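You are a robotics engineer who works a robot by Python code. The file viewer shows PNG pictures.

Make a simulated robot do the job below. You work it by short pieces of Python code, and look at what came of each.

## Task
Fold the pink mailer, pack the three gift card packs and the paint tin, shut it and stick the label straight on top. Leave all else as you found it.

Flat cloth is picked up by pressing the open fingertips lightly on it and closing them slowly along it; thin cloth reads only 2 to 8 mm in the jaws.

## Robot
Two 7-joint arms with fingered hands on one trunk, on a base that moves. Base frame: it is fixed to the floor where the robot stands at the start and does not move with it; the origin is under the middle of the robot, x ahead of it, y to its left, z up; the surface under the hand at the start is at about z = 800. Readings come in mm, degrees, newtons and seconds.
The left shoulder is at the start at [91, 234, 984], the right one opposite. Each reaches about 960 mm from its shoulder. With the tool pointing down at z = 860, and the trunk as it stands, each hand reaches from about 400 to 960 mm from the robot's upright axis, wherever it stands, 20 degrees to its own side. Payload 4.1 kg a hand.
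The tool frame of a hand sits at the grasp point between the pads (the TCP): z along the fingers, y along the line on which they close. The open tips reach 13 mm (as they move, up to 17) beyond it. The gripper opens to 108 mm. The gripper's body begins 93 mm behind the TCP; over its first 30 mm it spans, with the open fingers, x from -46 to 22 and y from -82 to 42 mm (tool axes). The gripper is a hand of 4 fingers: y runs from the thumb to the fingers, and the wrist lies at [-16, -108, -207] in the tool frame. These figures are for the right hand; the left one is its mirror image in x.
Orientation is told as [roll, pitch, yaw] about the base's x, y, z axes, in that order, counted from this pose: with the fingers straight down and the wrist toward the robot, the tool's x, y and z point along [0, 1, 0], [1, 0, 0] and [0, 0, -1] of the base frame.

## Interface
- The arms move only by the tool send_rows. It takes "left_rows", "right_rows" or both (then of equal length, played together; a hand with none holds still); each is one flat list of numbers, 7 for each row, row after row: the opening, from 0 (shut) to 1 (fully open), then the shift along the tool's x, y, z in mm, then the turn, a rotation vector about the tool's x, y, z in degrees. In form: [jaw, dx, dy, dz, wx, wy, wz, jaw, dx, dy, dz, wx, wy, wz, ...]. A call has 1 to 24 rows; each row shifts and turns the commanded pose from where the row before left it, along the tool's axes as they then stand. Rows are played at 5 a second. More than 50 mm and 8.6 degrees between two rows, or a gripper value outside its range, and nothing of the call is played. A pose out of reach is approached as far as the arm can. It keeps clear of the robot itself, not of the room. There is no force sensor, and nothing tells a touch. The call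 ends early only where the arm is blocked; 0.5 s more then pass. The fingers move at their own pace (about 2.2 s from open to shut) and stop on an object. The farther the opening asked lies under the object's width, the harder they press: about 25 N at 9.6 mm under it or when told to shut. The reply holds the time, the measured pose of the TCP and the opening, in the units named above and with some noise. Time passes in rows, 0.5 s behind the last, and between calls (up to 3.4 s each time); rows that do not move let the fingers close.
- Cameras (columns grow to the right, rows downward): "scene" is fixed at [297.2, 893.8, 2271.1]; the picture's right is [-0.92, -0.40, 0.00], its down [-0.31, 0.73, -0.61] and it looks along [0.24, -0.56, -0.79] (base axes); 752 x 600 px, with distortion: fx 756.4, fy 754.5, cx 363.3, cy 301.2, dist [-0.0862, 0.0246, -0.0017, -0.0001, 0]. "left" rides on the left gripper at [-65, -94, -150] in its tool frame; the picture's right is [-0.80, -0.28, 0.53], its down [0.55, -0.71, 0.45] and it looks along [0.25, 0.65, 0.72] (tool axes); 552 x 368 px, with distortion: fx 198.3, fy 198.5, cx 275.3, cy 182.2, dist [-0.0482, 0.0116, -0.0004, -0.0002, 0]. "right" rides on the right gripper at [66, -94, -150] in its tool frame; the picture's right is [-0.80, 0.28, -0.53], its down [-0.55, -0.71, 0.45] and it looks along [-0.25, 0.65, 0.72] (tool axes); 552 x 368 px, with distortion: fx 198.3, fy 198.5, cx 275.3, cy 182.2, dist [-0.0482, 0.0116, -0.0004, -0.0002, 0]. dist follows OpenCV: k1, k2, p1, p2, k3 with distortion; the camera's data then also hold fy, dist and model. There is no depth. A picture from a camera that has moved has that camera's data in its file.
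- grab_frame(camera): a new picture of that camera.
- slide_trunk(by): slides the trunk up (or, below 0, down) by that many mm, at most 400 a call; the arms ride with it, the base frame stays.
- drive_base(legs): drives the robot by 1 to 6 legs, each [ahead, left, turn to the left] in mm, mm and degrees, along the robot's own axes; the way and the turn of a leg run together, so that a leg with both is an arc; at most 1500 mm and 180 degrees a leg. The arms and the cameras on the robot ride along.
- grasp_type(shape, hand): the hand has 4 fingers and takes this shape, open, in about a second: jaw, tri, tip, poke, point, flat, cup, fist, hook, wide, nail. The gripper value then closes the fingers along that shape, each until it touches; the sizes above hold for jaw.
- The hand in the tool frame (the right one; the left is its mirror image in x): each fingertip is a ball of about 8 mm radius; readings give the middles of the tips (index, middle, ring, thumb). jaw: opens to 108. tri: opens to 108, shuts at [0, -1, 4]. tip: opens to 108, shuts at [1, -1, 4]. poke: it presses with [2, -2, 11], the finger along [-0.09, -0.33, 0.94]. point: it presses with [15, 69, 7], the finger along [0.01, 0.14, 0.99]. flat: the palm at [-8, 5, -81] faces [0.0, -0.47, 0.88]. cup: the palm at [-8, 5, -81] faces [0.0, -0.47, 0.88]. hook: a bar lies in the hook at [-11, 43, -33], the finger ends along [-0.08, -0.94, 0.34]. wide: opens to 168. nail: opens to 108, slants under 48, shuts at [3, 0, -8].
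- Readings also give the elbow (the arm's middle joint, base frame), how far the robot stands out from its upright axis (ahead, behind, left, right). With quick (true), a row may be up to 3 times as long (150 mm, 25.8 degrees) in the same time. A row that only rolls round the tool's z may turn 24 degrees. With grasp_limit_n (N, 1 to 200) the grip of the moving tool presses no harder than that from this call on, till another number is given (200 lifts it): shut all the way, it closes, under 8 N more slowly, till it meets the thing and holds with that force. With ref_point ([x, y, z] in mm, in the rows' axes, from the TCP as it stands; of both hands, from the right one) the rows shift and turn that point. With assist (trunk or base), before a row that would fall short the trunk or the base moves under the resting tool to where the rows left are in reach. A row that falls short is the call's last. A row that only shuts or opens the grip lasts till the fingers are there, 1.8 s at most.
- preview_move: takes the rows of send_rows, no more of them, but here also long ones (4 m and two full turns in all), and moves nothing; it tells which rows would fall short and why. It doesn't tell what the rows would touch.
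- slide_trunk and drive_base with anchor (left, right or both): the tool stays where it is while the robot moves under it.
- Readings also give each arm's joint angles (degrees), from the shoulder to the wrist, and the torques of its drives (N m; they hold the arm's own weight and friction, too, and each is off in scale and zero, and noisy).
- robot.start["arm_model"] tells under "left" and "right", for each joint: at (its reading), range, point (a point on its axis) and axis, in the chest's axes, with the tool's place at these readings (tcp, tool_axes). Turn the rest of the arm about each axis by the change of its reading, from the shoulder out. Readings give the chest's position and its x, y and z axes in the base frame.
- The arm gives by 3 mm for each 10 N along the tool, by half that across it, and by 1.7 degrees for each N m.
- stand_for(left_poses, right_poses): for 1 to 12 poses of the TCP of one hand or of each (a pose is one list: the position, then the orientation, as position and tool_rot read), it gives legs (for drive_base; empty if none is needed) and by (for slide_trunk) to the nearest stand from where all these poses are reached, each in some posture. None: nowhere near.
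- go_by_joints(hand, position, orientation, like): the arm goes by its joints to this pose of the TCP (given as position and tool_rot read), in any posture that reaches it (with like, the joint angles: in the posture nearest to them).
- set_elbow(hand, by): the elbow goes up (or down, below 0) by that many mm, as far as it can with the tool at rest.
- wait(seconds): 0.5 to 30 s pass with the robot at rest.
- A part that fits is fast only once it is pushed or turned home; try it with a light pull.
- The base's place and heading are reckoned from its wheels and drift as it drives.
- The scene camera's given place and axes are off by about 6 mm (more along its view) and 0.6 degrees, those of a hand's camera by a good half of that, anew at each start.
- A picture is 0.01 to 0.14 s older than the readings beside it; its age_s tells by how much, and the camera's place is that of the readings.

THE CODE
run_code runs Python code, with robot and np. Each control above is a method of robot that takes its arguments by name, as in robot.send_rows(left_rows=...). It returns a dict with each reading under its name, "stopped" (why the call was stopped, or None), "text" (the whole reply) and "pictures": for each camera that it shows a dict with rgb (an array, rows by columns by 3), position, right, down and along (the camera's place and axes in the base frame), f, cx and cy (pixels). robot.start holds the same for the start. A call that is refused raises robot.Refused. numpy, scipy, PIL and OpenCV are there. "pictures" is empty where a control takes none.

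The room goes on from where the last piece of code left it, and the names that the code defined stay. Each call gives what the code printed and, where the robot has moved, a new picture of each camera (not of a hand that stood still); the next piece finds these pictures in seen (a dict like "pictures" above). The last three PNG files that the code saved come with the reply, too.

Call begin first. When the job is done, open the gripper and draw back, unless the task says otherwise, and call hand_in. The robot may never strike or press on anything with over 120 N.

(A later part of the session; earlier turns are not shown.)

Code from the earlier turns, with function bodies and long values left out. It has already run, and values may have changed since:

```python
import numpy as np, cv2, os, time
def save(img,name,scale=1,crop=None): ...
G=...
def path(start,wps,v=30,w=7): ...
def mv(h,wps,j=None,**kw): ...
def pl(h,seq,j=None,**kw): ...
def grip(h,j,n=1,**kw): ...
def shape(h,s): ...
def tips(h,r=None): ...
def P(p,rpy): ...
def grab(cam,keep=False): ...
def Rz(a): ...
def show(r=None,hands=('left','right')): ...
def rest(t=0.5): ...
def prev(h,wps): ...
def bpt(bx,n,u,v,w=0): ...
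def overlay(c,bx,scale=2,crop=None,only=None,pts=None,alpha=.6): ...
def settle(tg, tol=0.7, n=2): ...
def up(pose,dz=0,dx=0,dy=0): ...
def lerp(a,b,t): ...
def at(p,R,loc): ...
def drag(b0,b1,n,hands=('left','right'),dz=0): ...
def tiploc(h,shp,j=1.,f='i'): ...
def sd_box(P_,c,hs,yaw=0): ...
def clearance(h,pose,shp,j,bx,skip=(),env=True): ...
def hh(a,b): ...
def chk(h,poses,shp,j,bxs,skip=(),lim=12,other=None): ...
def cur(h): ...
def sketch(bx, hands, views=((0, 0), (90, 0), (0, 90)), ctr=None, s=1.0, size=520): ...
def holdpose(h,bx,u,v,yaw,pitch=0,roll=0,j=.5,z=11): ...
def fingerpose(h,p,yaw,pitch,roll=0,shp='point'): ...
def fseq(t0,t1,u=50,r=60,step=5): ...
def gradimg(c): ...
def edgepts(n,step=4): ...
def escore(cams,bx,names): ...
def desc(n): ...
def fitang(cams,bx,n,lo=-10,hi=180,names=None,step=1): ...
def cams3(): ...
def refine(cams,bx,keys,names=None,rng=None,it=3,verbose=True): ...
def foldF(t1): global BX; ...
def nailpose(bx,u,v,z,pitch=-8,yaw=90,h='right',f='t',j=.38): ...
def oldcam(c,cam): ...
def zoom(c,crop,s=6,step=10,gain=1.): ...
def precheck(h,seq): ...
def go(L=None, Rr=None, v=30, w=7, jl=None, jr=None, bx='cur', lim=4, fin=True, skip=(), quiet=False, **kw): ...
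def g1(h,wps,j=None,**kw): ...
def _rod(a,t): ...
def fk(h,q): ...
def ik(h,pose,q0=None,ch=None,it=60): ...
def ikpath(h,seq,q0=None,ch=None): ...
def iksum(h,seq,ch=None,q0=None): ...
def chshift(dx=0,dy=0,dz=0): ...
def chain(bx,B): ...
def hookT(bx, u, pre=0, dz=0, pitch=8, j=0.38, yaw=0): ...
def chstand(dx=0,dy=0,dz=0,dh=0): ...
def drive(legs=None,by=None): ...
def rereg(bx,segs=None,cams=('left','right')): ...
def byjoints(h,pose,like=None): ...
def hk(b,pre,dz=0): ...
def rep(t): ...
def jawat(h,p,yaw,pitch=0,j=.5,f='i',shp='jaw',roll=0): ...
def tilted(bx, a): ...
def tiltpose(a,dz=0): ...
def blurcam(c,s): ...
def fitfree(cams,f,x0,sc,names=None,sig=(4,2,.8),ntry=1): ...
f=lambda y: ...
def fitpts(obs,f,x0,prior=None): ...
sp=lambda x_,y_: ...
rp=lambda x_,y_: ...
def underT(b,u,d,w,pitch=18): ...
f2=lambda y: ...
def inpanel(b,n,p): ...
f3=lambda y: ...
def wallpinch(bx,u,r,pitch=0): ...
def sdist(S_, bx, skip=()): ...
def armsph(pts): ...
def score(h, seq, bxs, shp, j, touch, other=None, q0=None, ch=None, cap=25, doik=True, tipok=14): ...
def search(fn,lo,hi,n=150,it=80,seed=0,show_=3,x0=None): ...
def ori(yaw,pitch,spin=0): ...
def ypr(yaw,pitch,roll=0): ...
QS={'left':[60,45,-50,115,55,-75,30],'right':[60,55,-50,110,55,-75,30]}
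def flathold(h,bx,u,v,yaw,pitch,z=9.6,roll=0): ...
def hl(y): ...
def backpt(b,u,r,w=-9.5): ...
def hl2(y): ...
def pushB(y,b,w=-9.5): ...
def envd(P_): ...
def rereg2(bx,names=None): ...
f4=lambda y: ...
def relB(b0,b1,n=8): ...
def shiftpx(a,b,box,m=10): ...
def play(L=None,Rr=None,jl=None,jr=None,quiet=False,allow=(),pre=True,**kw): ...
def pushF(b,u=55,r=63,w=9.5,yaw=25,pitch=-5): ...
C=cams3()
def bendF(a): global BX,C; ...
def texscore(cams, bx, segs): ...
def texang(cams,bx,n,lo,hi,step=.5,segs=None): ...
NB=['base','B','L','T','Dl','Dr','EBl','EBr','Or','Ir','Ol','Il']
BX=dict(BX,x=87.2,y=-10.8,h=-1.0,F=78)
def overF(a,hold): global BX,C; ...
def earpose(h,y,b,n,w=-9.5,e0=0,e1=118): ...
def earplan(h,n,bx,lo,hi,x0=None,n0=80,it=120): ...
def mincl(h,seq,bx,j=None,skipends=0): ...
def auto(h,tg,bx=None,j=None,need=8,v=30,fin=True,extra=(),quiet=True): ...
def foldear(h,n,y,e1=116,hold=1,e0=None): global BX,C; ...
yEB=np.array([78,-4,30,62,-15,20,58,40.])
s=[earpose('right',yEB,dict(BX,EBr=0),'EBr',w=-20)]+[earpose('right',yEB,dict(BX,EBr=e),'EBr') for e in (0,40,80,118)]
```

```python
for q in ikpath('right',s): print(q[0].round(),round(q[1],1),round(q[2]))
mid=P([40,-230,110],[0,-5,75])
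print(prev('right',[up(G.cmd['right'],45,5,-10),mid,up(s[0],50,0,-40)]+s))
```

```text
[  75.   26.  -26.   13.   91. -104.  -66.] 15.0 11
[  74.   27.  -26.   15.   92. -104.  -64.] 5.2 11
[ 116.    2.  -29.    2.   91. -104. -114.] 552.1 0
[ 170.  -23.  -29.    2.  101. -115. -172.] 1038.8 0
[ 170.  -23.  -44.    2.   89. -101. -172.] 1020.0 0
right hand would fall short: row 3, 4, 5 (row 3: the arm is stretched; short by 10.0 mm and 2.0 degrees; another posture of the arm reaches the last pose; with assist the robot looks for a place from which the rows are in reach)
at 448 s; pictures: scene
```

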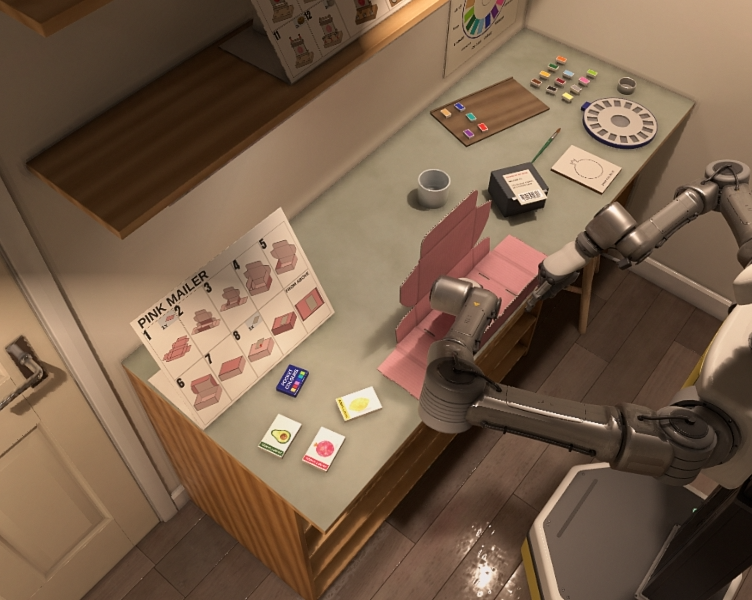

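```python
def earplan(h,n,bx,lo,hi,x0=None,n0=80,it=120):
    bs=[dict(bx,**{n:e}) for e in (0,0,40,80,118)]; o='left' if h=='right' else 'right'
    def fn(y):
        s=[earpose(h,y,b,n,w=-22 if i==0 else -9.5) for i,b in enumerate(bs)]
        r=score(h,s,bs,'point',1,{n:'i'},other=cur(o),q0=QS[h],cap=14,tipok=18)
        if r[0]>0:
            m=min(a[2] for a in ikpath(h,s[:2],QS[h])); r=min(r,(m*.45,'lim'))
        return r
    return search(fn,lo,hi,n=n0,it=it,show_=2,x0=x0)
yEB=earplan('right','EBr',BX,[60,-50,-30,40,-50,-30,52,35],[120,10,35,110,10,30,62,48])
mv('right',[up(G.cmd['right'],45,5,-10),mid],quiet=True)
foldear('right','EBr',yEB)
```

```text
14.0  [ 60.   -2.7  27.9  96.1 -24.7 -17.9  60.4  48. ]
14.0  [ 60.    8.4  28.1  58.  -22.3  11.4  55.1  45.4]
EBr [(101.0, 11), (83.0, 11)]  EBr [(84.0, 10), (62.0, 9)]
at 458 s; pictures: scene, right, a.png
```

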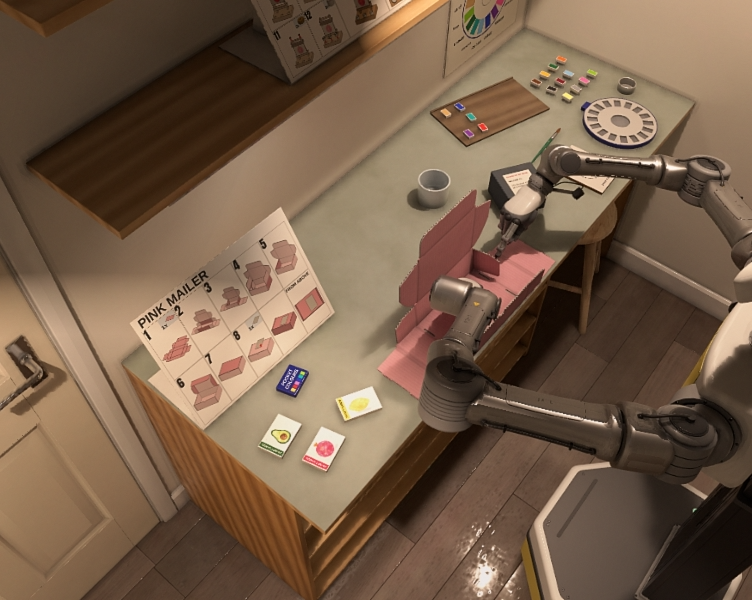

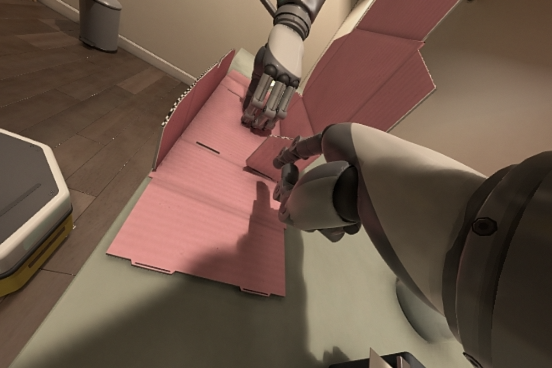

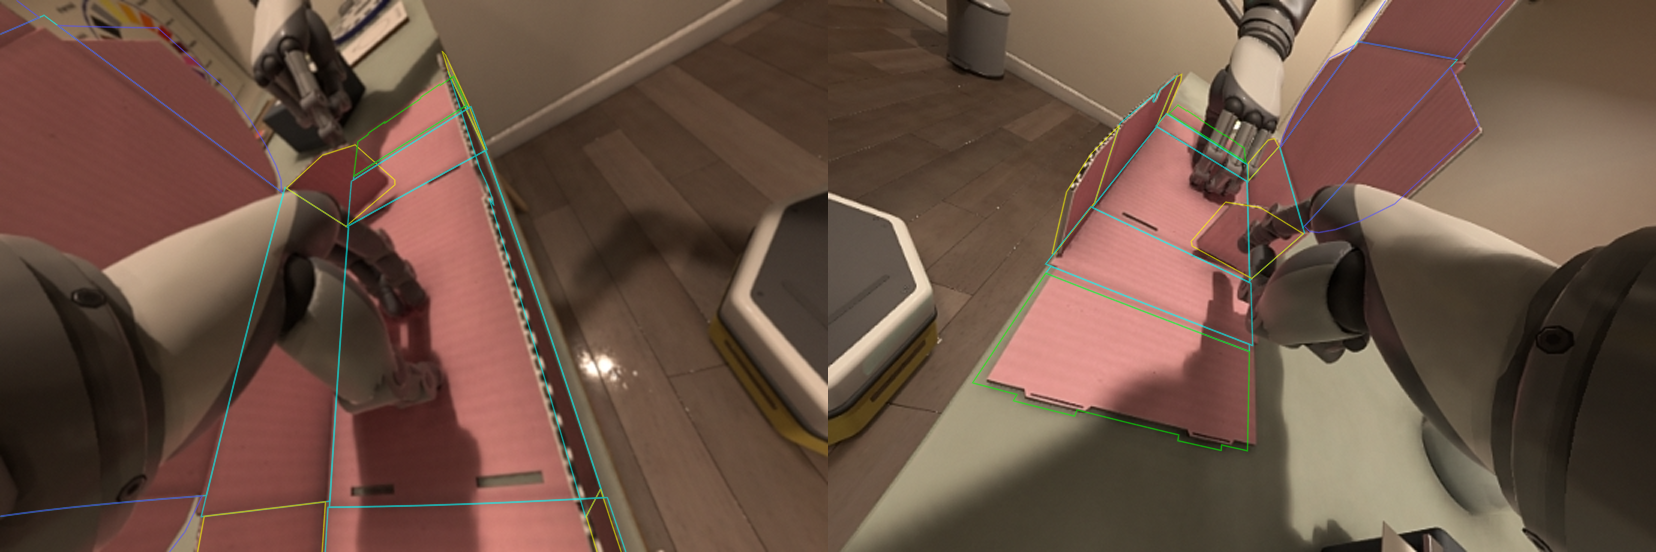

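```python
yEF=earplan('right','EFr',BX,[30,-45,-30,60,-45,-30,52,35],[90,10,30,110,10,30,60,46],x0=np.array([64.6,-33.8,-27.5,61,-1.2,24.8,56.1,44.5]))
auto('right',mid)
foldear('right','EFr',yEF)
```

```text
14.0  [ 80.8 -45.  -15.8  83.4 -26.4  -2.8  55.7  37.5]
14.0  [ 82.1 -45.  -16.8  60.  -30.   -0.7  55.7  39. ]
EFr [(112.0, 14), (107.0, 14)]  EFr [(65.0, 12), (55.0, 12)]
at 471 s; pictures: scene, right, a.png
```

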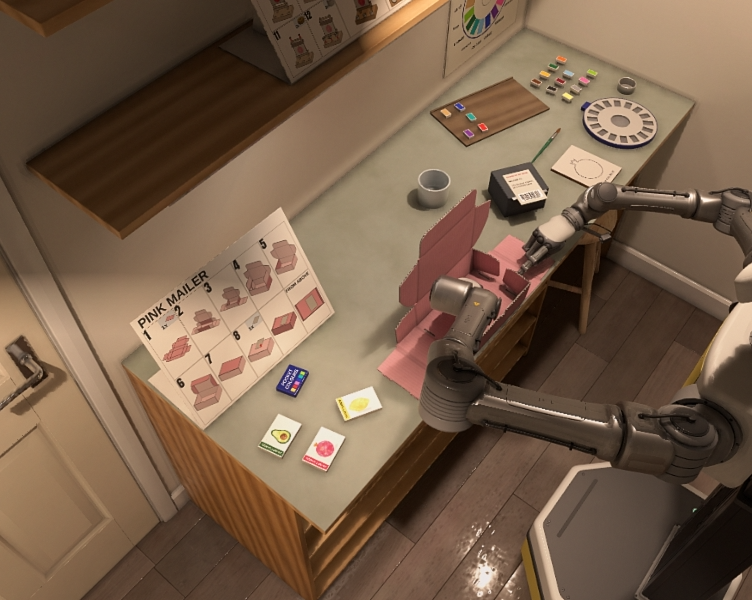

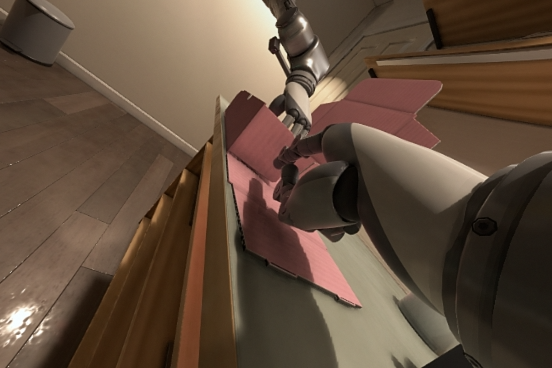

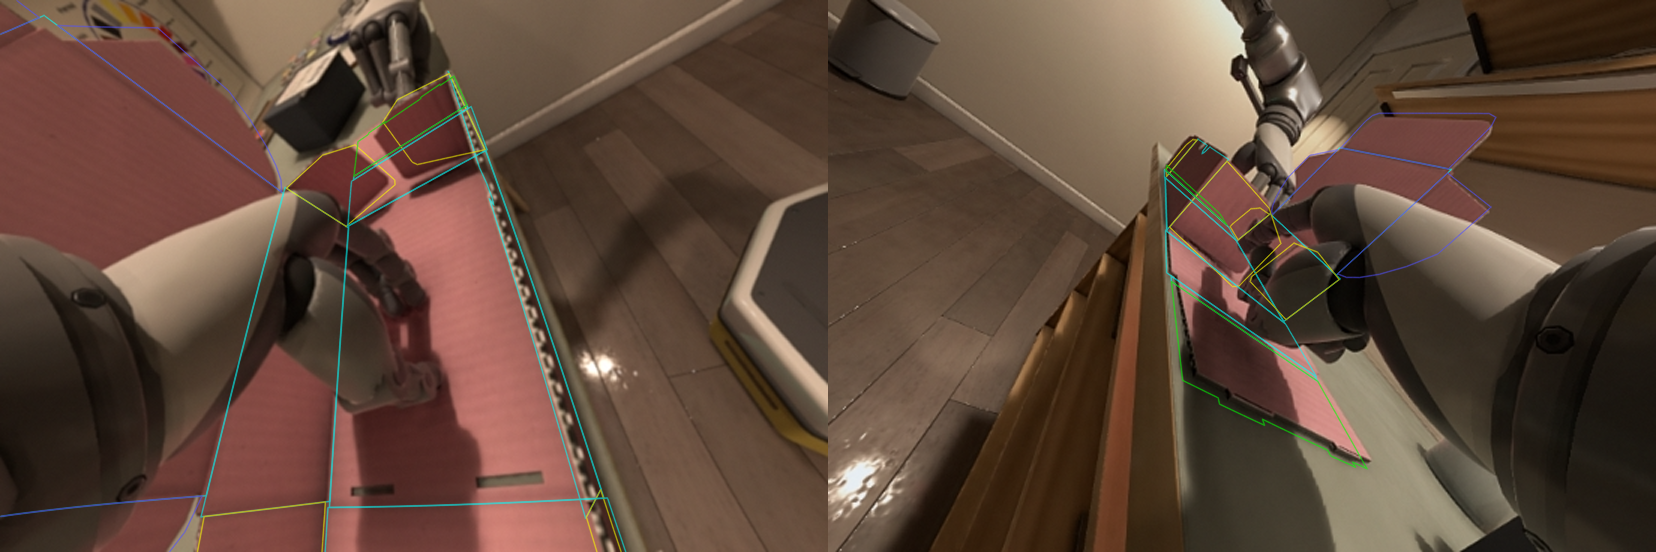

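```python
BX['EFr']=fitang(C,BX,'EFr',60,110); BX['EBr']=fitang(C,BX,'EBr',60,110); BX['F']=texang(C[1:],BX,'F',80,100); print()
auto('right',P([50,-260,130],[0,-5,75]))
mv('left',up(G.cmd['left'],20),v=8,quiet=True)
auto('left',P([40,200,120],[0,-5,-75]))
shape('left','point'); shape('right','jaw')
HR=holdpose('right',BX,15,0,75,j=.4)
print(score('right',[HR],[BX],'jaw',.4,{'base':'imrt','table':'imrt'},tipok=40,cap=40))
auto('right',up(HR,12),j=.4); mv('right',up(HR,-6),v=8)
C=cams3(); BX,x3=fitfree(C,lambda y:dict(BX,x=y[0],y=y[1],h=y[2],B=y[3],L=y[4]),[BX[k] for k in ('x','y','h','B','L')],[2,2,.6,2,3],names=NB,sig=(2,.8))
yEBl=earplan('left','EBl',BX,[50,-50,-30,40,-50,-30,52,35],[120,10,35,110,10,30,62,48],x0=yEB,n0=30,it=80)
```

```text
EFr [(81.0, 119), (84.0, 112), (67.0, 82)]  EBr [(79.0, 96), (75.0, 92), (86.0, 77)]  F [(87.5, 32), (80.0, 12)]  
(34.28879431659214, 'L-body@0')
R p [ 88.7 -23.2  14.8] rpy [-0.5  0.4 74. ] w 43.0 jaw err [1.8 2.6 6. ] [-0.5 -0.4 -0. ] q [ 63  42 -65 105  74 -54  -1]
[ 87.5 -10.5  -0.4  83.2   5.1] 1369
14.0  [ 52.5   0.2  31.5  91.1 -22.2 -19.2  60.6  46.8]
14.0  [ 50.6  -0.9  35.   91.3 -30.2 -15.9  57.9  47.2]
at 485 s; pictures: scene, right, left
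```

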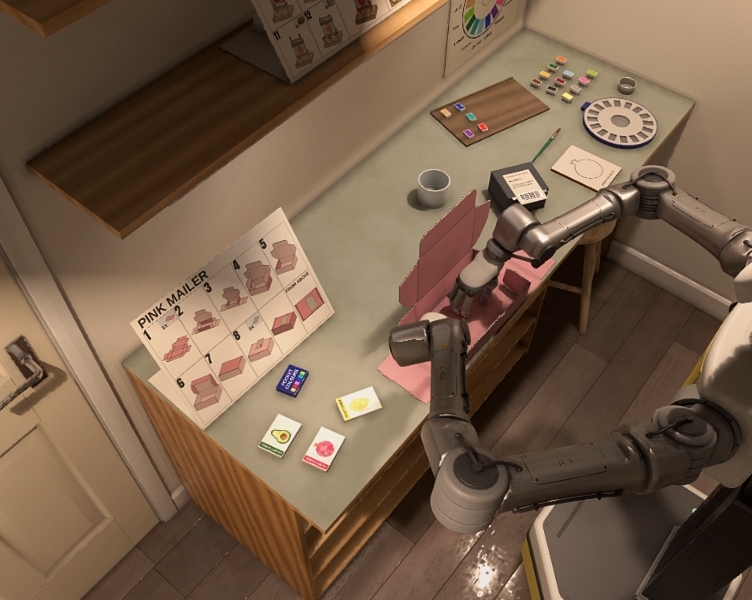

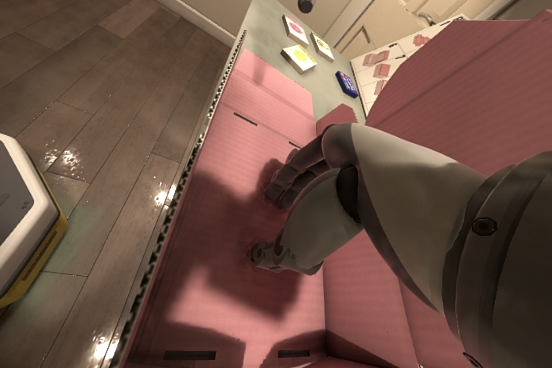

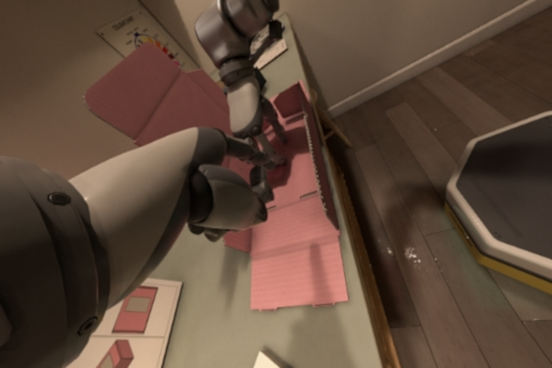

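```python
foldear('left','EBl',yEBl,e1=118); BX['EBl']=fitang(C,BX,'EBl',60,110); print()
yEFl=earplan('left','EFl',BX,[30,-45,-30,60,-45,-30,52,35],[90,10,30,110,10,30,60,46],x0=yEF,n0=30,it=60)
auto('left',P([40,220,110],[0,-5,-75]))
foldear('left','EFl',yEFl,e1=118); BX['EFl']=fitang(C,BX,'EFl',60,110); print()
save(np.hstack([overlay(C[1],BX,1.5),overlay(C[2],BX,1.5)]),'a.png')
```

```text
EBl [(117.0, 9), (105.0, 9)]  EBl [(93.0, 8), (118.0, 8)]  
EBl [(85.0, 88), (80.0, 79), (75.0, 71)]  
14.0  [ 80.  -45.  -19.6  93.8 -22.   -6.3  54.9  36.6]
14.0  [ 82.9 -45.  -21.6  98.3  -8.7   3.3  52.7  42. ]
EFl [(114.0, 13), (80.0, 12)]  EFl [(55.0, 13), (74.0, 12)]  
EFl [(83.0, 123), (93.0, 92), (100.0, 86)]
at 507 s; pictures: scene, left, a.png
```

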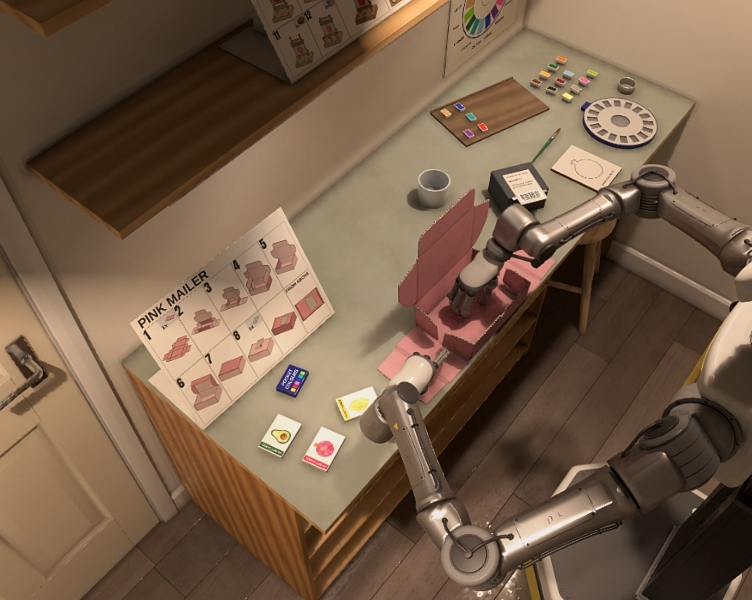

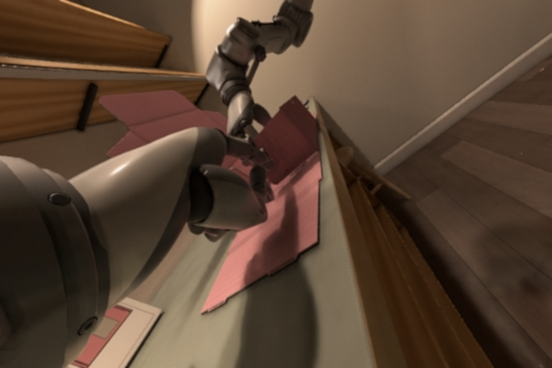

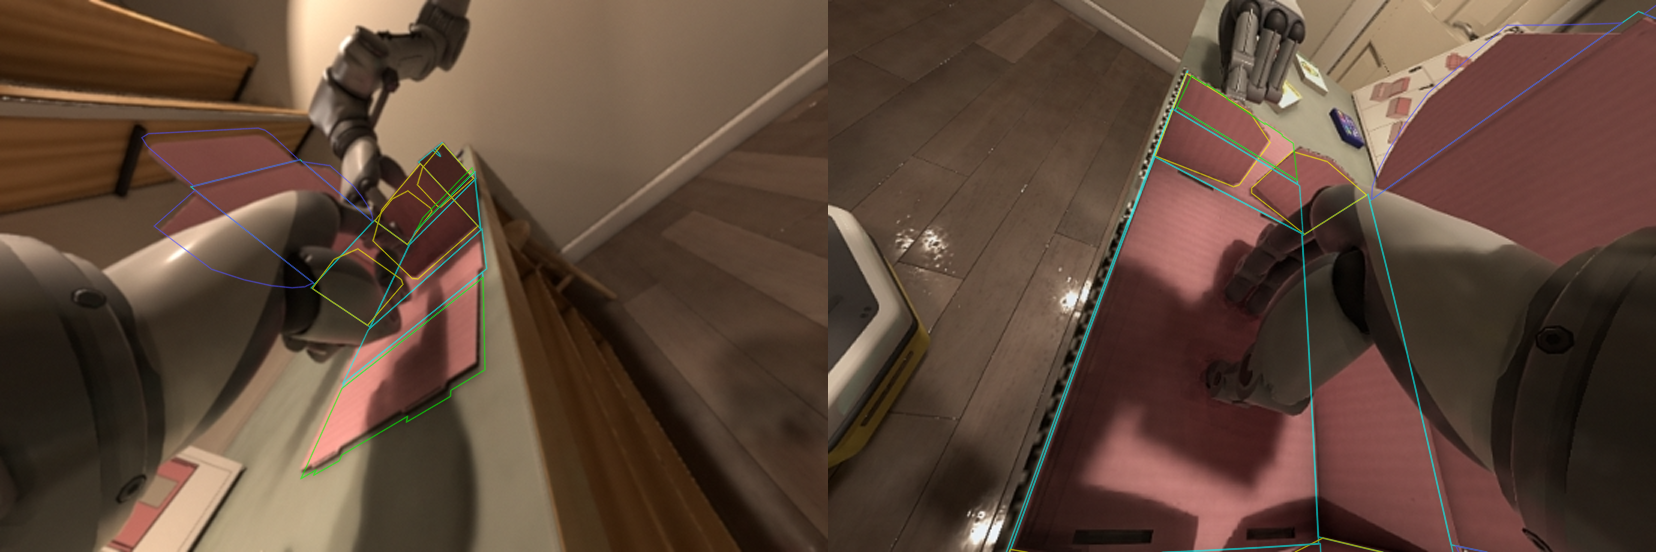

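```python
BX.update(EFl=83,EBl=84,EBr=81,EFr=81)
mv('right',up(G.cmd['right'],14),v=6,quiet=True)
HR=holdpose('right',BX,42,-5,78,j=.3)
print(score('right',[HR],[BX],'jaw',.3,{'base':'imrt','table':'imrt'},tipok=40,cap=40))
mv('right',up(HR,10),j=.3,quiet=True); settle({'right':up(HR,10)}); mv('right',up(HR,-7),v=8)
auto('left',P([60,270,120],[0,-8,-85]))
shape('left','nail')
def side(bx,sd,O,R=None,I=None):
    return dict(bx,**{'O'+sd:O,'R'+sd:.42*O if R is None else R,'I'+sd:.38*O if I is None else I})
def hookS(h,b,v,pre,dz=0,pitch=-8,yaw=85):
    sd='l' if h=='left' else 'r'; s=-1 if h=='left' else 1
    e=bpt(b,'I'+sd,s*(270.5-pre),v,-1.5)
    return at(e+Rz(b['h'])@np.array([0,-s*3,9.5+dz]),ypr(b['h']+s*yaw,pitch),tiploc(h,'nail',.38,'t'))
bs=[side(BX,'l',o) for o in (0,5,15,30,45,60)]
print(score('left',[hookS('left',b,-12,5) for b in bs],bs,'nail',.38,{'Il':'t','table':'t'},other=cur('right'),tipok=30))
print(chk('left',[hookS('left',b,-12,5) for b in bs],'nail',.38,bs,lim=20))
auto('left',hookS('left',BX,-12,-12,14),j=.38,need=6)
c=grab('left'); save(overlay(c,BX,3,(150,100,450,368)),'a.png')
```

```text
(24.25889544972231, 'EFr-t@0')
R p [ 82.4 -50.1  15.5] rpy [-0.4  0.3 77.5] w 34.2 jaw err [0.1 2.3 7.8] [-0.4 -0.3 -0.2] q [ 62  46 -65 106  79 -54  -8]
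(5.180842702484867, 'packs-t@0')
{'Il': (-4.6, 'tT', 3), 'table': (1.3, 'tT', 0), 'packs': (5.2, 't', 0), 'Rl': (10.6, 'iT', 0), 'Ol': (15.3, 'iT', 0)}
at 520 s; pictures: scene, right, left, a.png
```

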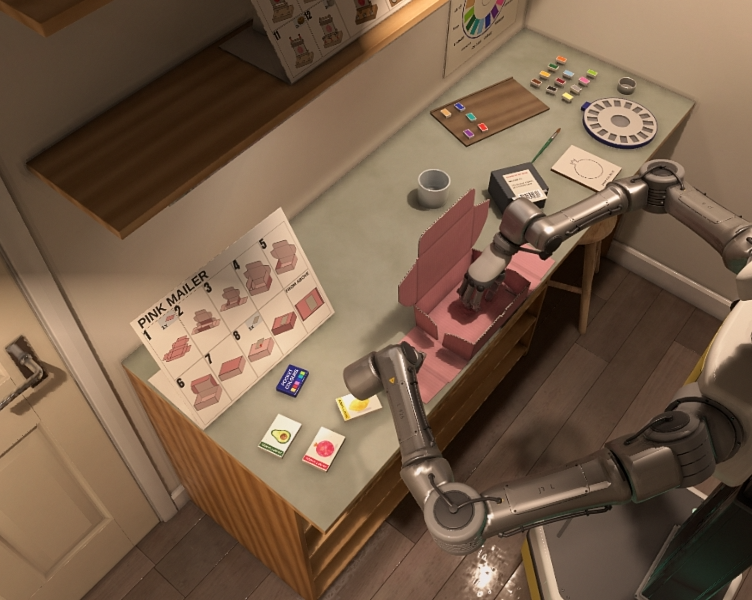

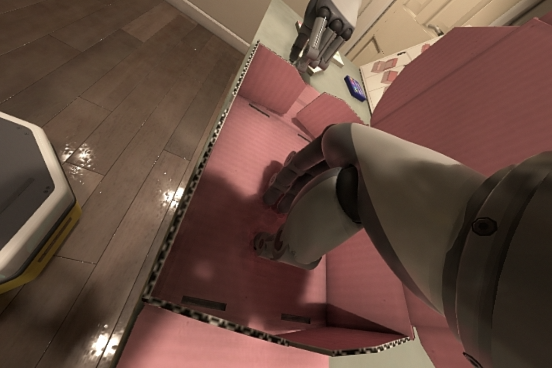

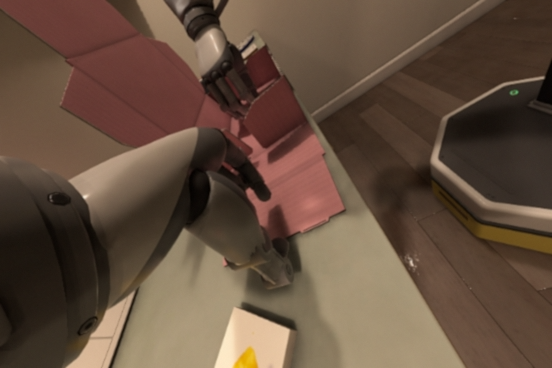

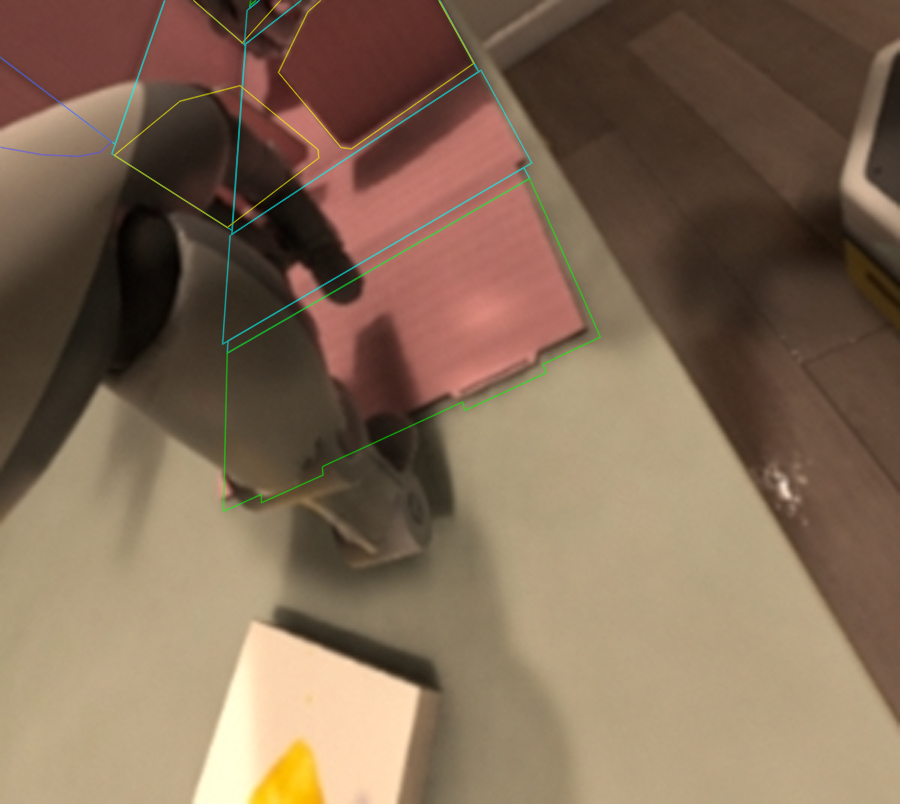

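```python
def lag(h,f,pose_tip):
    return tips(h)['imrt'.index(f)]-pose_tip
def cmdtip(h,shp,j,f): return G.cmd[h][0]+G.cmd[h][1]@tiploc(h,shp,j,f)
for pre,dz in ((-10,2),(-10,-2),(-2,-2),(2,-2),(5,-2),(8,-2)):
    mv('left',hookS('left',BX,-14,pre,dz),v=4,quiet=True,allow=('packs',)); print(pre,dz,tips('left')[3],lag('left','t',cmdtip('left','nail',.38,'t')),G.last['left_fingertips'][3])
c=grab('left'); save(overlay(c,BX,3,(150,100,450,368),pts=tips('left')),'a.png')
```

```text
-10 2 [ 75.4 272.8   9.4] [ 0.  -0.3 -1.4] [0.9, -28.5, -8.7]
-10 -2 [ 74.5 273.7   9.1] [-0.9  0.5  2.3] [0.9, -28.5, -8.7]
-2 -2 [ 76.9 265.    9.3] [ 1.6 -0.1  2.5] [0.9, -28.5, -8.7]
2 -2 [ 76.1 262.5   9.6] [0.8 1.3 2.8] [0.9, -28.5, -8.7]
5 -2 [ 78.4 263.6   8.8] [3.1 5.4 2. ] [2.0, -31.3, -7.8]
8 -2 [ 76.7 261.2  11. ] [1.5 6.  4.2] [2.2, -31.4, -9.5]
at 524 s; pictures: scene, left, a.png
```

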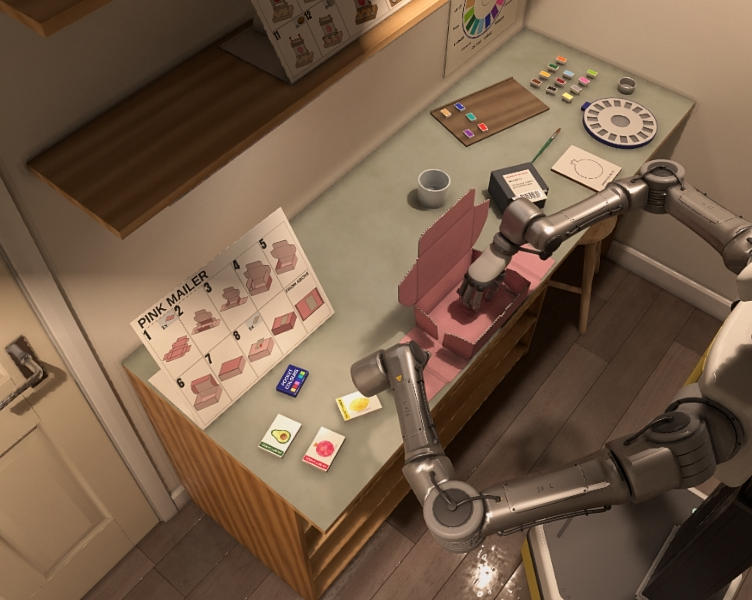

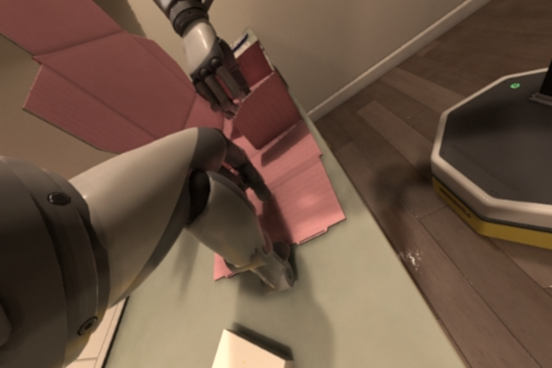

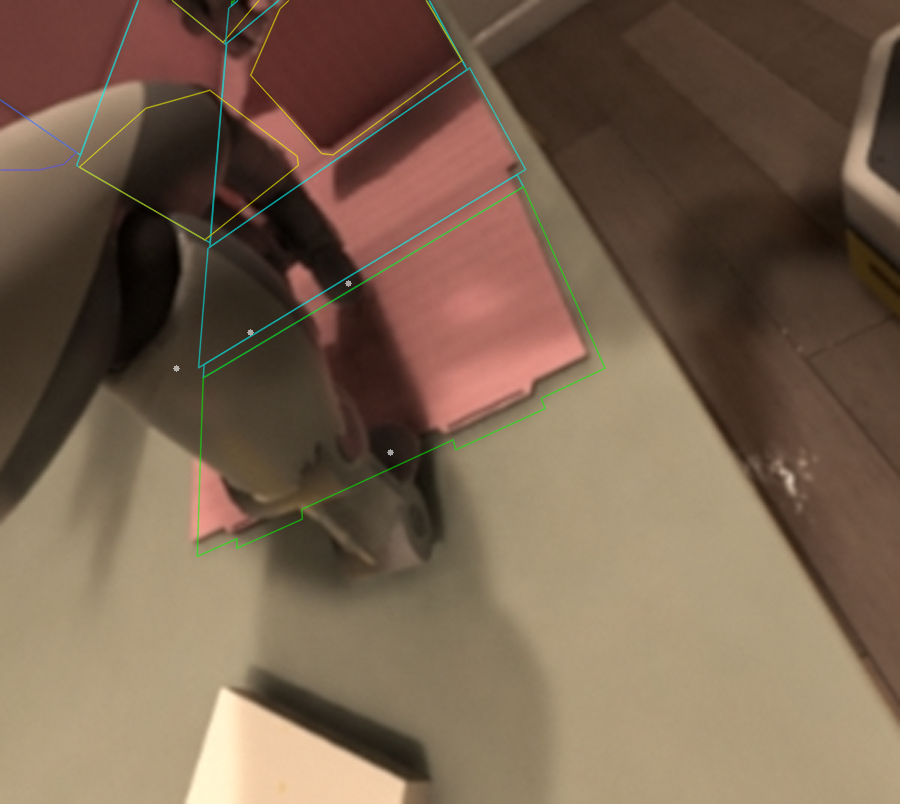

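```python
s=[hookS('left',BX,-14,8,0),hookS('left',BX,-14,8.5,1.5)]+[hookS('left',side(BX,'l',o),-14,9+o*.1) for o in (1,1.7,2.5,3.5,5,7,9,12)]
pl('left',s,quiet=True,allow=('packs',)); print(lag('left','t',cmdtip('left','nail',.38,'t')),G.last['left_fingertips'][3])
c=grab('left'); save(overlay(c,side(BX,'l',12),3,(150,100,450,368)),'a.png')
```

```text
[ 1.6 -1.1 -2.3] [2.0, -29.1, -9.2]
at 527 s; pictures: scene, left, a.png
```

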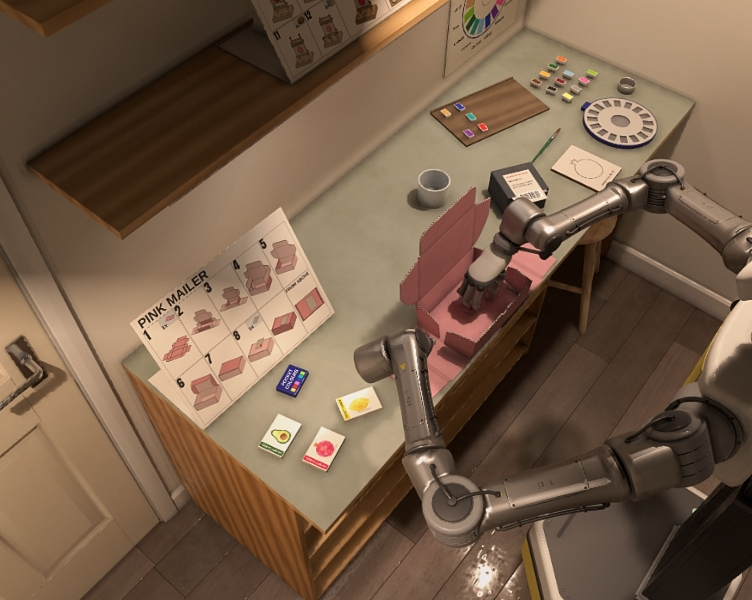

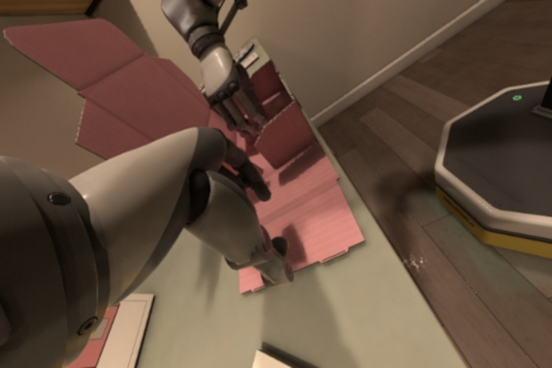

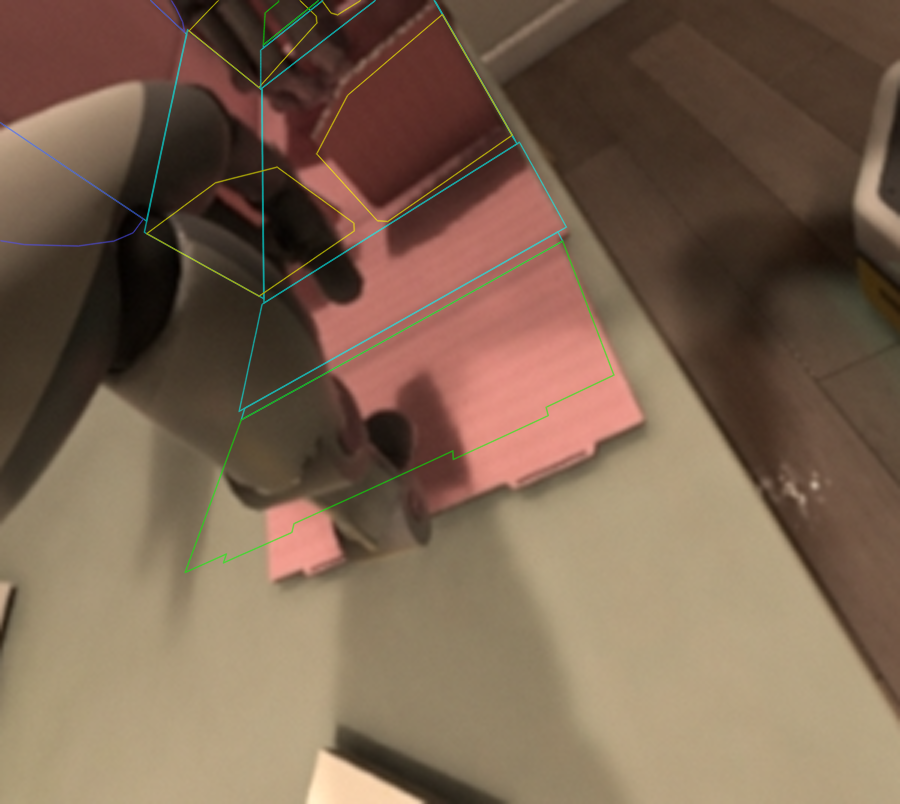

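```python
NA=['base','F','B','L','T','Dl','Dr','EBl','EBr','EFl','EFr','Or','Ir','Ol','Il']
def refit(keys=('x','y','h'),names=None,cams=None,sig=(3,1.5,.8),**init):
    global BX,C
    C=cams3(); b0=dict(BX,**init); sc={'x':2,'y':2,'h':.6}
    print(keys,end=' ')
    BX,_=fitfree([c for c in C if cams is None or c['cam'] in cams],lambda y:dict(b0,**dict(zip(keys,map(float,y)))),[b0.get(k,0) for k in keys],[sc.get(k,2.5) for k in keys],names=names or NA,sig=sig)
def view(b=None,name='a.png',s=1.5,**k): save(np.hstack([overlay(C[1],b or BX,s,**k),overlay(C[2],b or BX,s,**k)]),name)
auto('left',P([20,290,110],[0,-10,-70]),fin=False)
mv('right',up(G.cmd['right'],14),v=6,quiet=True); mv('right',up(G.cmd['right'],90),quiet=True)
refit(y=BX['y']-6)
def movebox(h,tg,u=0,n=8):
    global BX
    pp=wallpinch(BX,u,32); auto(h,up(pp,70),j=.3); g1(h,pp,quiet=True)
    grip(h,0.0,grasp_limit_n=6,quiet=True)
    drag(BX,dict(BX,**tg),n,hands=(h,)); grip(h,.3,grasp_limit_n=200,quiet=True)
    mv(h,up(G.cmd[h],90),quiet=True); BX=dict(BX,**tg); refit()
print(prev('right',[up(wallpinch(BX,0,32),70),wallpinch(BX,0,32),up(wallpinch(BX,0,32),0,-45),up(wallpinch(BX,0,32),90,-45)]))
```

```text
('x', 'y', 'h') [ 87.8 -17.8  -0.4] 1955
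every row is in reach
at 530 s; pictures: scene, right, left
```

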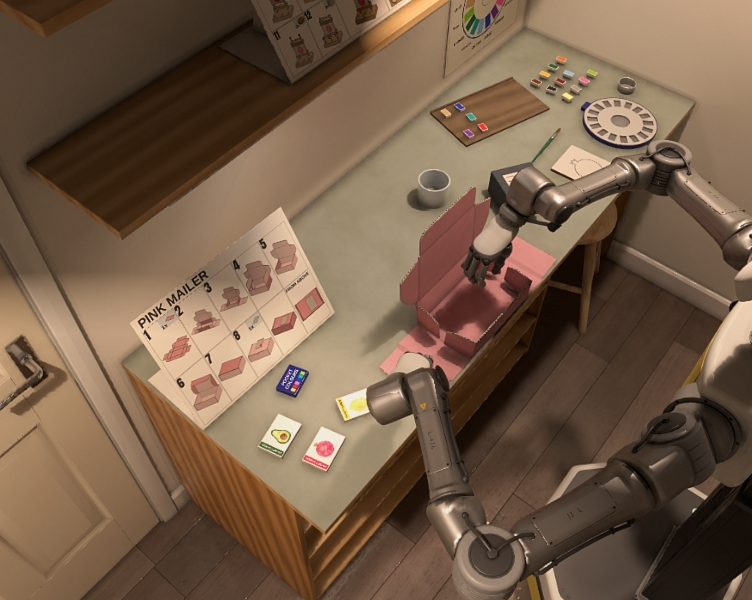

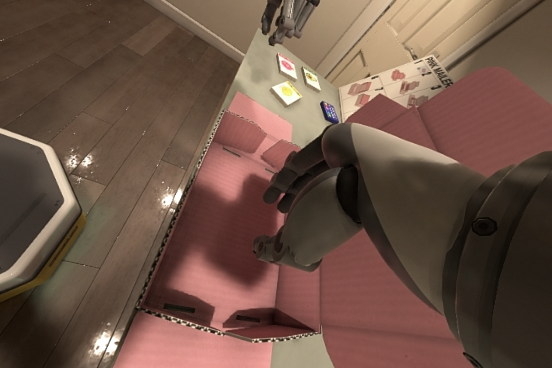

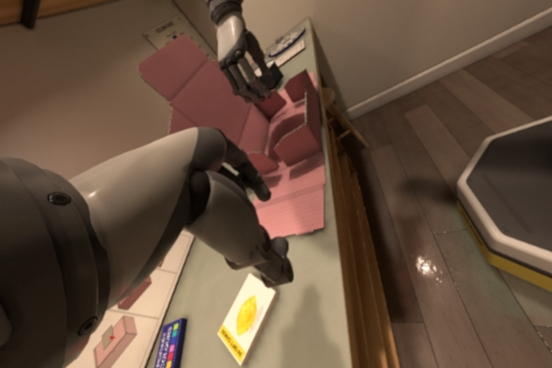

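```python
movebox('right',dict(x=45,y=-12,h=0))
go(L=P([30,260,130],[0,-10,-60]),Rr=P([10,-170,140],[0,-5,50]),fin=False,quiet=True)
drive([[-35,0,0]])
BX=rereg2(BX,NA)
refit(('x','y','h','B','L')); BX['F']=texang(C[1:],BX,'F',78,100); print(); view()
```

```text
R p [-32.5 -13.1  33.3] rpy [ 0.1 -0.1 -0.3] w 0.6 jaw err [-0.6 -1.5 -0.3] [ 0.1  0.1 -0.3] q [  63   33  -78  132   31 -106  105]
('x', 'y', 'h') [ 44.5 -17.4  -3.9] 2067
None [-142.9, -7.4, -16.1]
chest [-569.4  -18.1  321.4] 0.850169202970778
[ 43.1 -18.5  -3.7] 773
[ 44.2 -19.6  -3.7] 1529
('x', 'y', 'h', 'B', 'L') [ 42.5 -17.3  -3.6  80.2   6.7] 2592
F [(85.5, 38), (93.0, 8)]
at 548 s; pictures: scene, right, left, a.png
```

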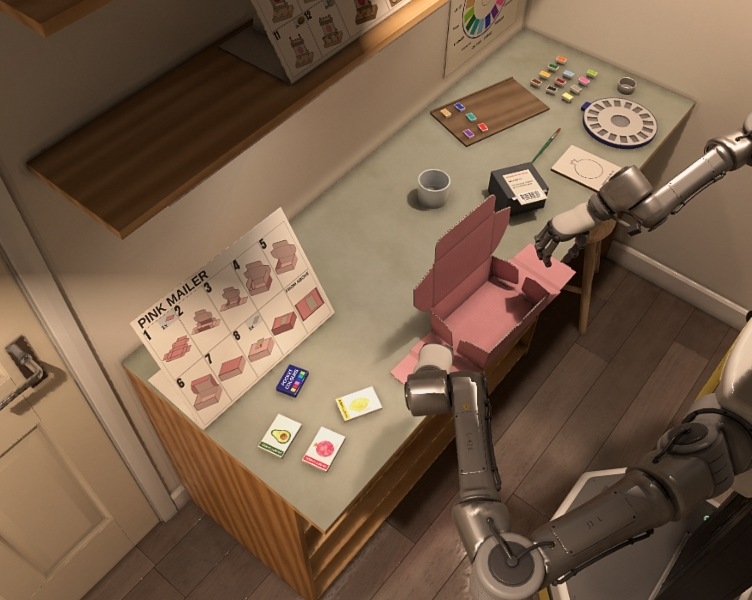

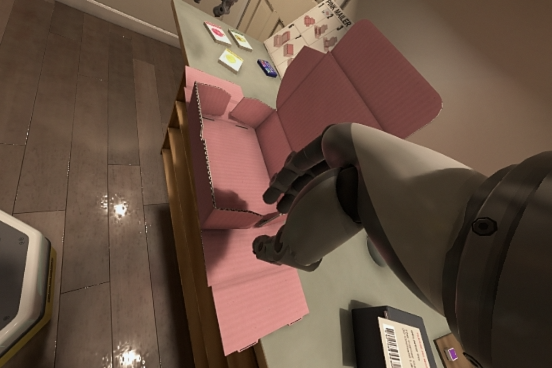

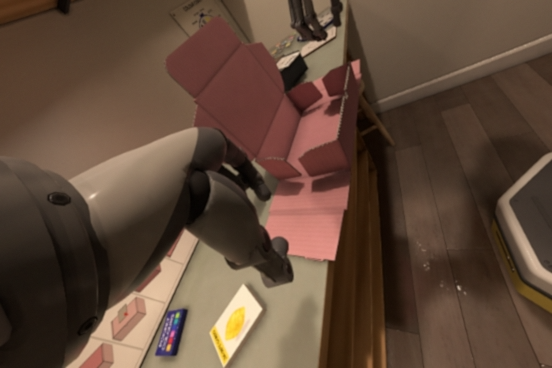

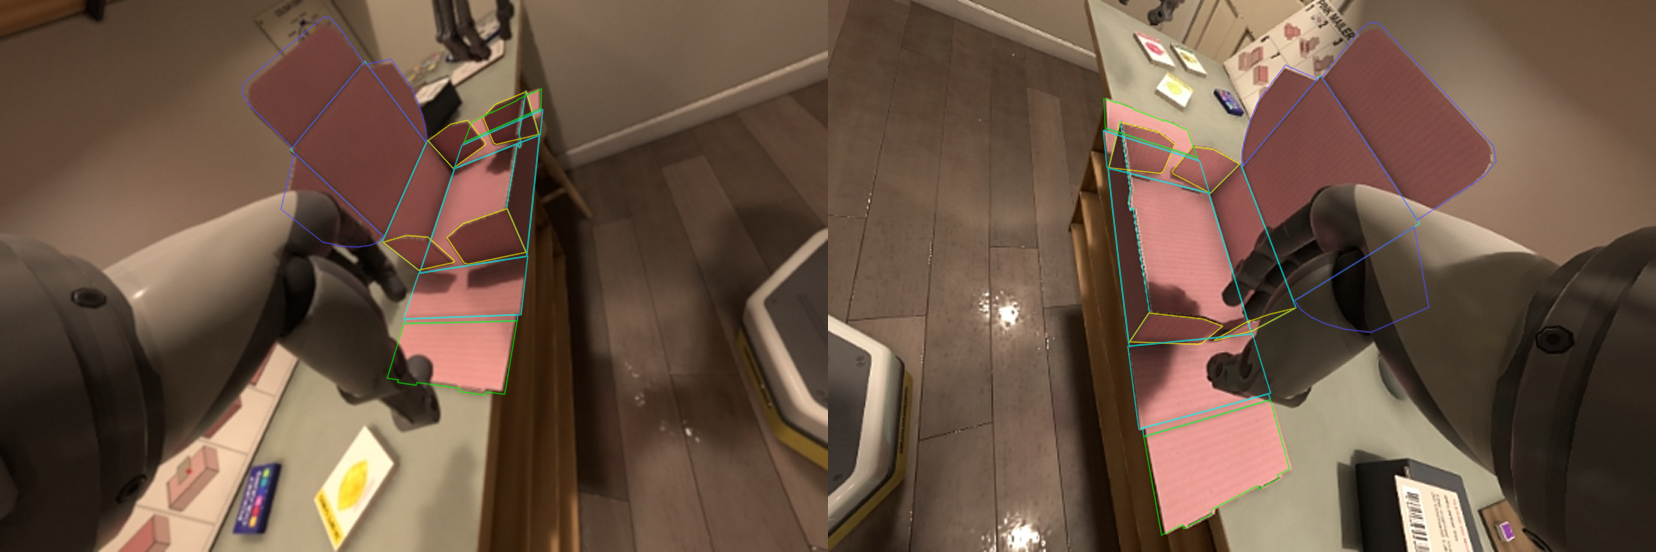

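```python
shape('left','jaw'); shape('right','point')
HL=holdpose('left',BX,-45,0,-78,j=.3)
print(score('left',[HL],[BX],'jaw',.3,{'base':'imrt','table':'imrt'},tipok=40,cap=40))
auto('left',up(HL,10),j=.3); mv('left',up(HL,-7),v=8)
refit()
def opose(h,y,b,w=-9.5):
    sd='l' if h=='left' else 'r'; s=-1 if h=='left' else 1
    t=np.clip(b['O'+sd]/90,0,1); o=y[:3]*(1-t)+y[3:6]*t
    if h=='left': o=o*[-1,1,-1]
    v=y[6]+(y[7]-y[6])*np.clip((t-.2)/.8,0,1)
    return at(bpt(b,'O'+sd,s*(118.4+58),v,w),ypr(o[0]+b['h'],o[1],o[2]),tiploc(h,'point'))
def oplan(h,v0,x0=None,n0=60,it=100):
    sd='l' if h=='left' else 'r'; o='left' if h=='right' else 'right'
    bs=[dict(BX,**{'O'+sd:a,'EF'+sd:90,'EB'+sd:90}) for a in (0,0,20,45,70,90)]
    def fn(y):
        s=[opose(h,y,b,w=-20 if i==0 else -9.5) for i,b in enumerate(bs)]
        return score(h,s,bs,'point',1,{'O'+sd:'i','table':'i'},other=cur(o),q0=G.last[h+'_joint angles'],cap=10,tipok=24)
    return search(fn,[10,-80,-40,50,-60,-30,v0,-50],[70,-50,20,100,-15,30,v0+.1,-20],n=n0,it=it,show_=2,x0=x0)
yO=oplan('right',-64)
```

```text
(20.452591433323796, 'EFl-t@0')
L p [44.8 26.6 14.8] rpy [  0.   -0.5 -81.9] w 32.8 jaw err [-0.6 -1.   7.1] [-0.5 -0.1 -0.3] q [ 64  45 -65 104  86 -54 -16]
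('x', 'y', 'h') [ 42.4 -17.3  -4.1] 2059
3.1 EFr-iT@5 [ 21.5 -70.7 -14.   62.7 -60.  -24.9 -63.9 -47.3]
3.1 EFr-iT@5 [ 40.2 -79.  -22.8  53.6 -48.6  -3.7 -63.9 -31.8]
at 557 s; pictures: scene, right, left
```

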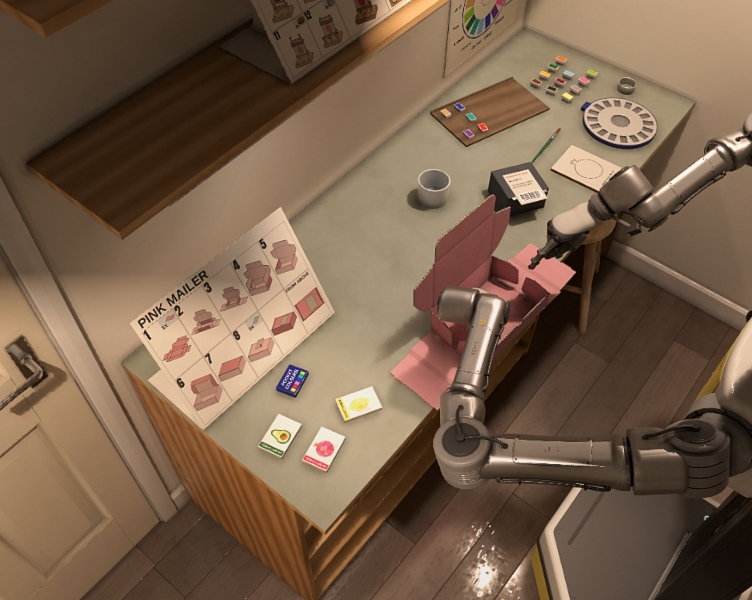

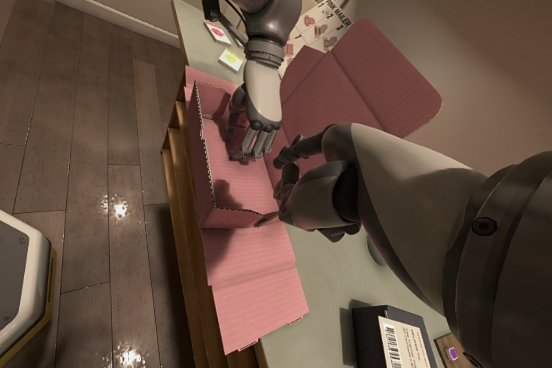

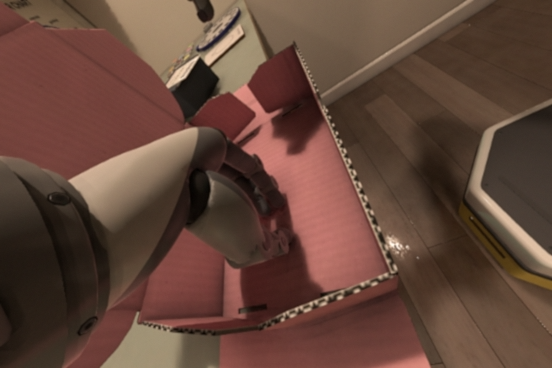

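```python
def oplan(h,v0,x0=None,n0=40,it=80):
    sd='l' if h=='left' else 'r'; o='left' if h=='right' else 'right'
    bs=[dict(BX,**{'O'+sd:a,'EF'+sd:90,'EB'+sd:90}) for a in (0,0,20,45,70,90)]
    def fn(y):
        s=[opose(h,y,b,w=-20 if i==0 else -9.5) for i,b in enumerate(bs)]
        return score(h,s,bs,'point',1,{'O'+sd:'i','table':'i','EF'+sd:'i','EB'+sd:'i'},other=cur(o),q0=G.last[h+'_joint angles'],cap=10,tipok=24)
    return search(fn,[10,-80,-40,50,-60,-30,v0,-50],[70,-50,20,100,-15,30,v0+.1,-20],n=n0,it=it,show_=2,x0=x0)
yO=oplan('right',-63,x0=yO)
p0=opose('right',yO,dict(BX,Or=0),w=-21)
auto('right',up(p0,0,-45),extra=[(-40,0,100),(-30,-40,130)])
g1('right',p0,v=12,quiet=True)
pl('right',[opose('right',yO,dict(BX,Or=0),w=-14)]+[opose('right',yO,dict(BX,Or=a)) for a in np.linspace(0,45,8)],quiet=True)
C=cams3(); print(G.last['right_fingertips'][0]); view(dict(BX,Or=45))
```

```text
5.2 Rr-i@3 [ 14.5 -80.  -11.   70.4 -59.8 -21.5 -63.  -50. ]
5.2 Rr-i@3 [ 27.7 -80.  -25.2  59.3 -60.  -10.9 -63.  -36.2]
[14.4, 67.9, 0.5]
at 566 s; pictures: scene, right, a.png
```

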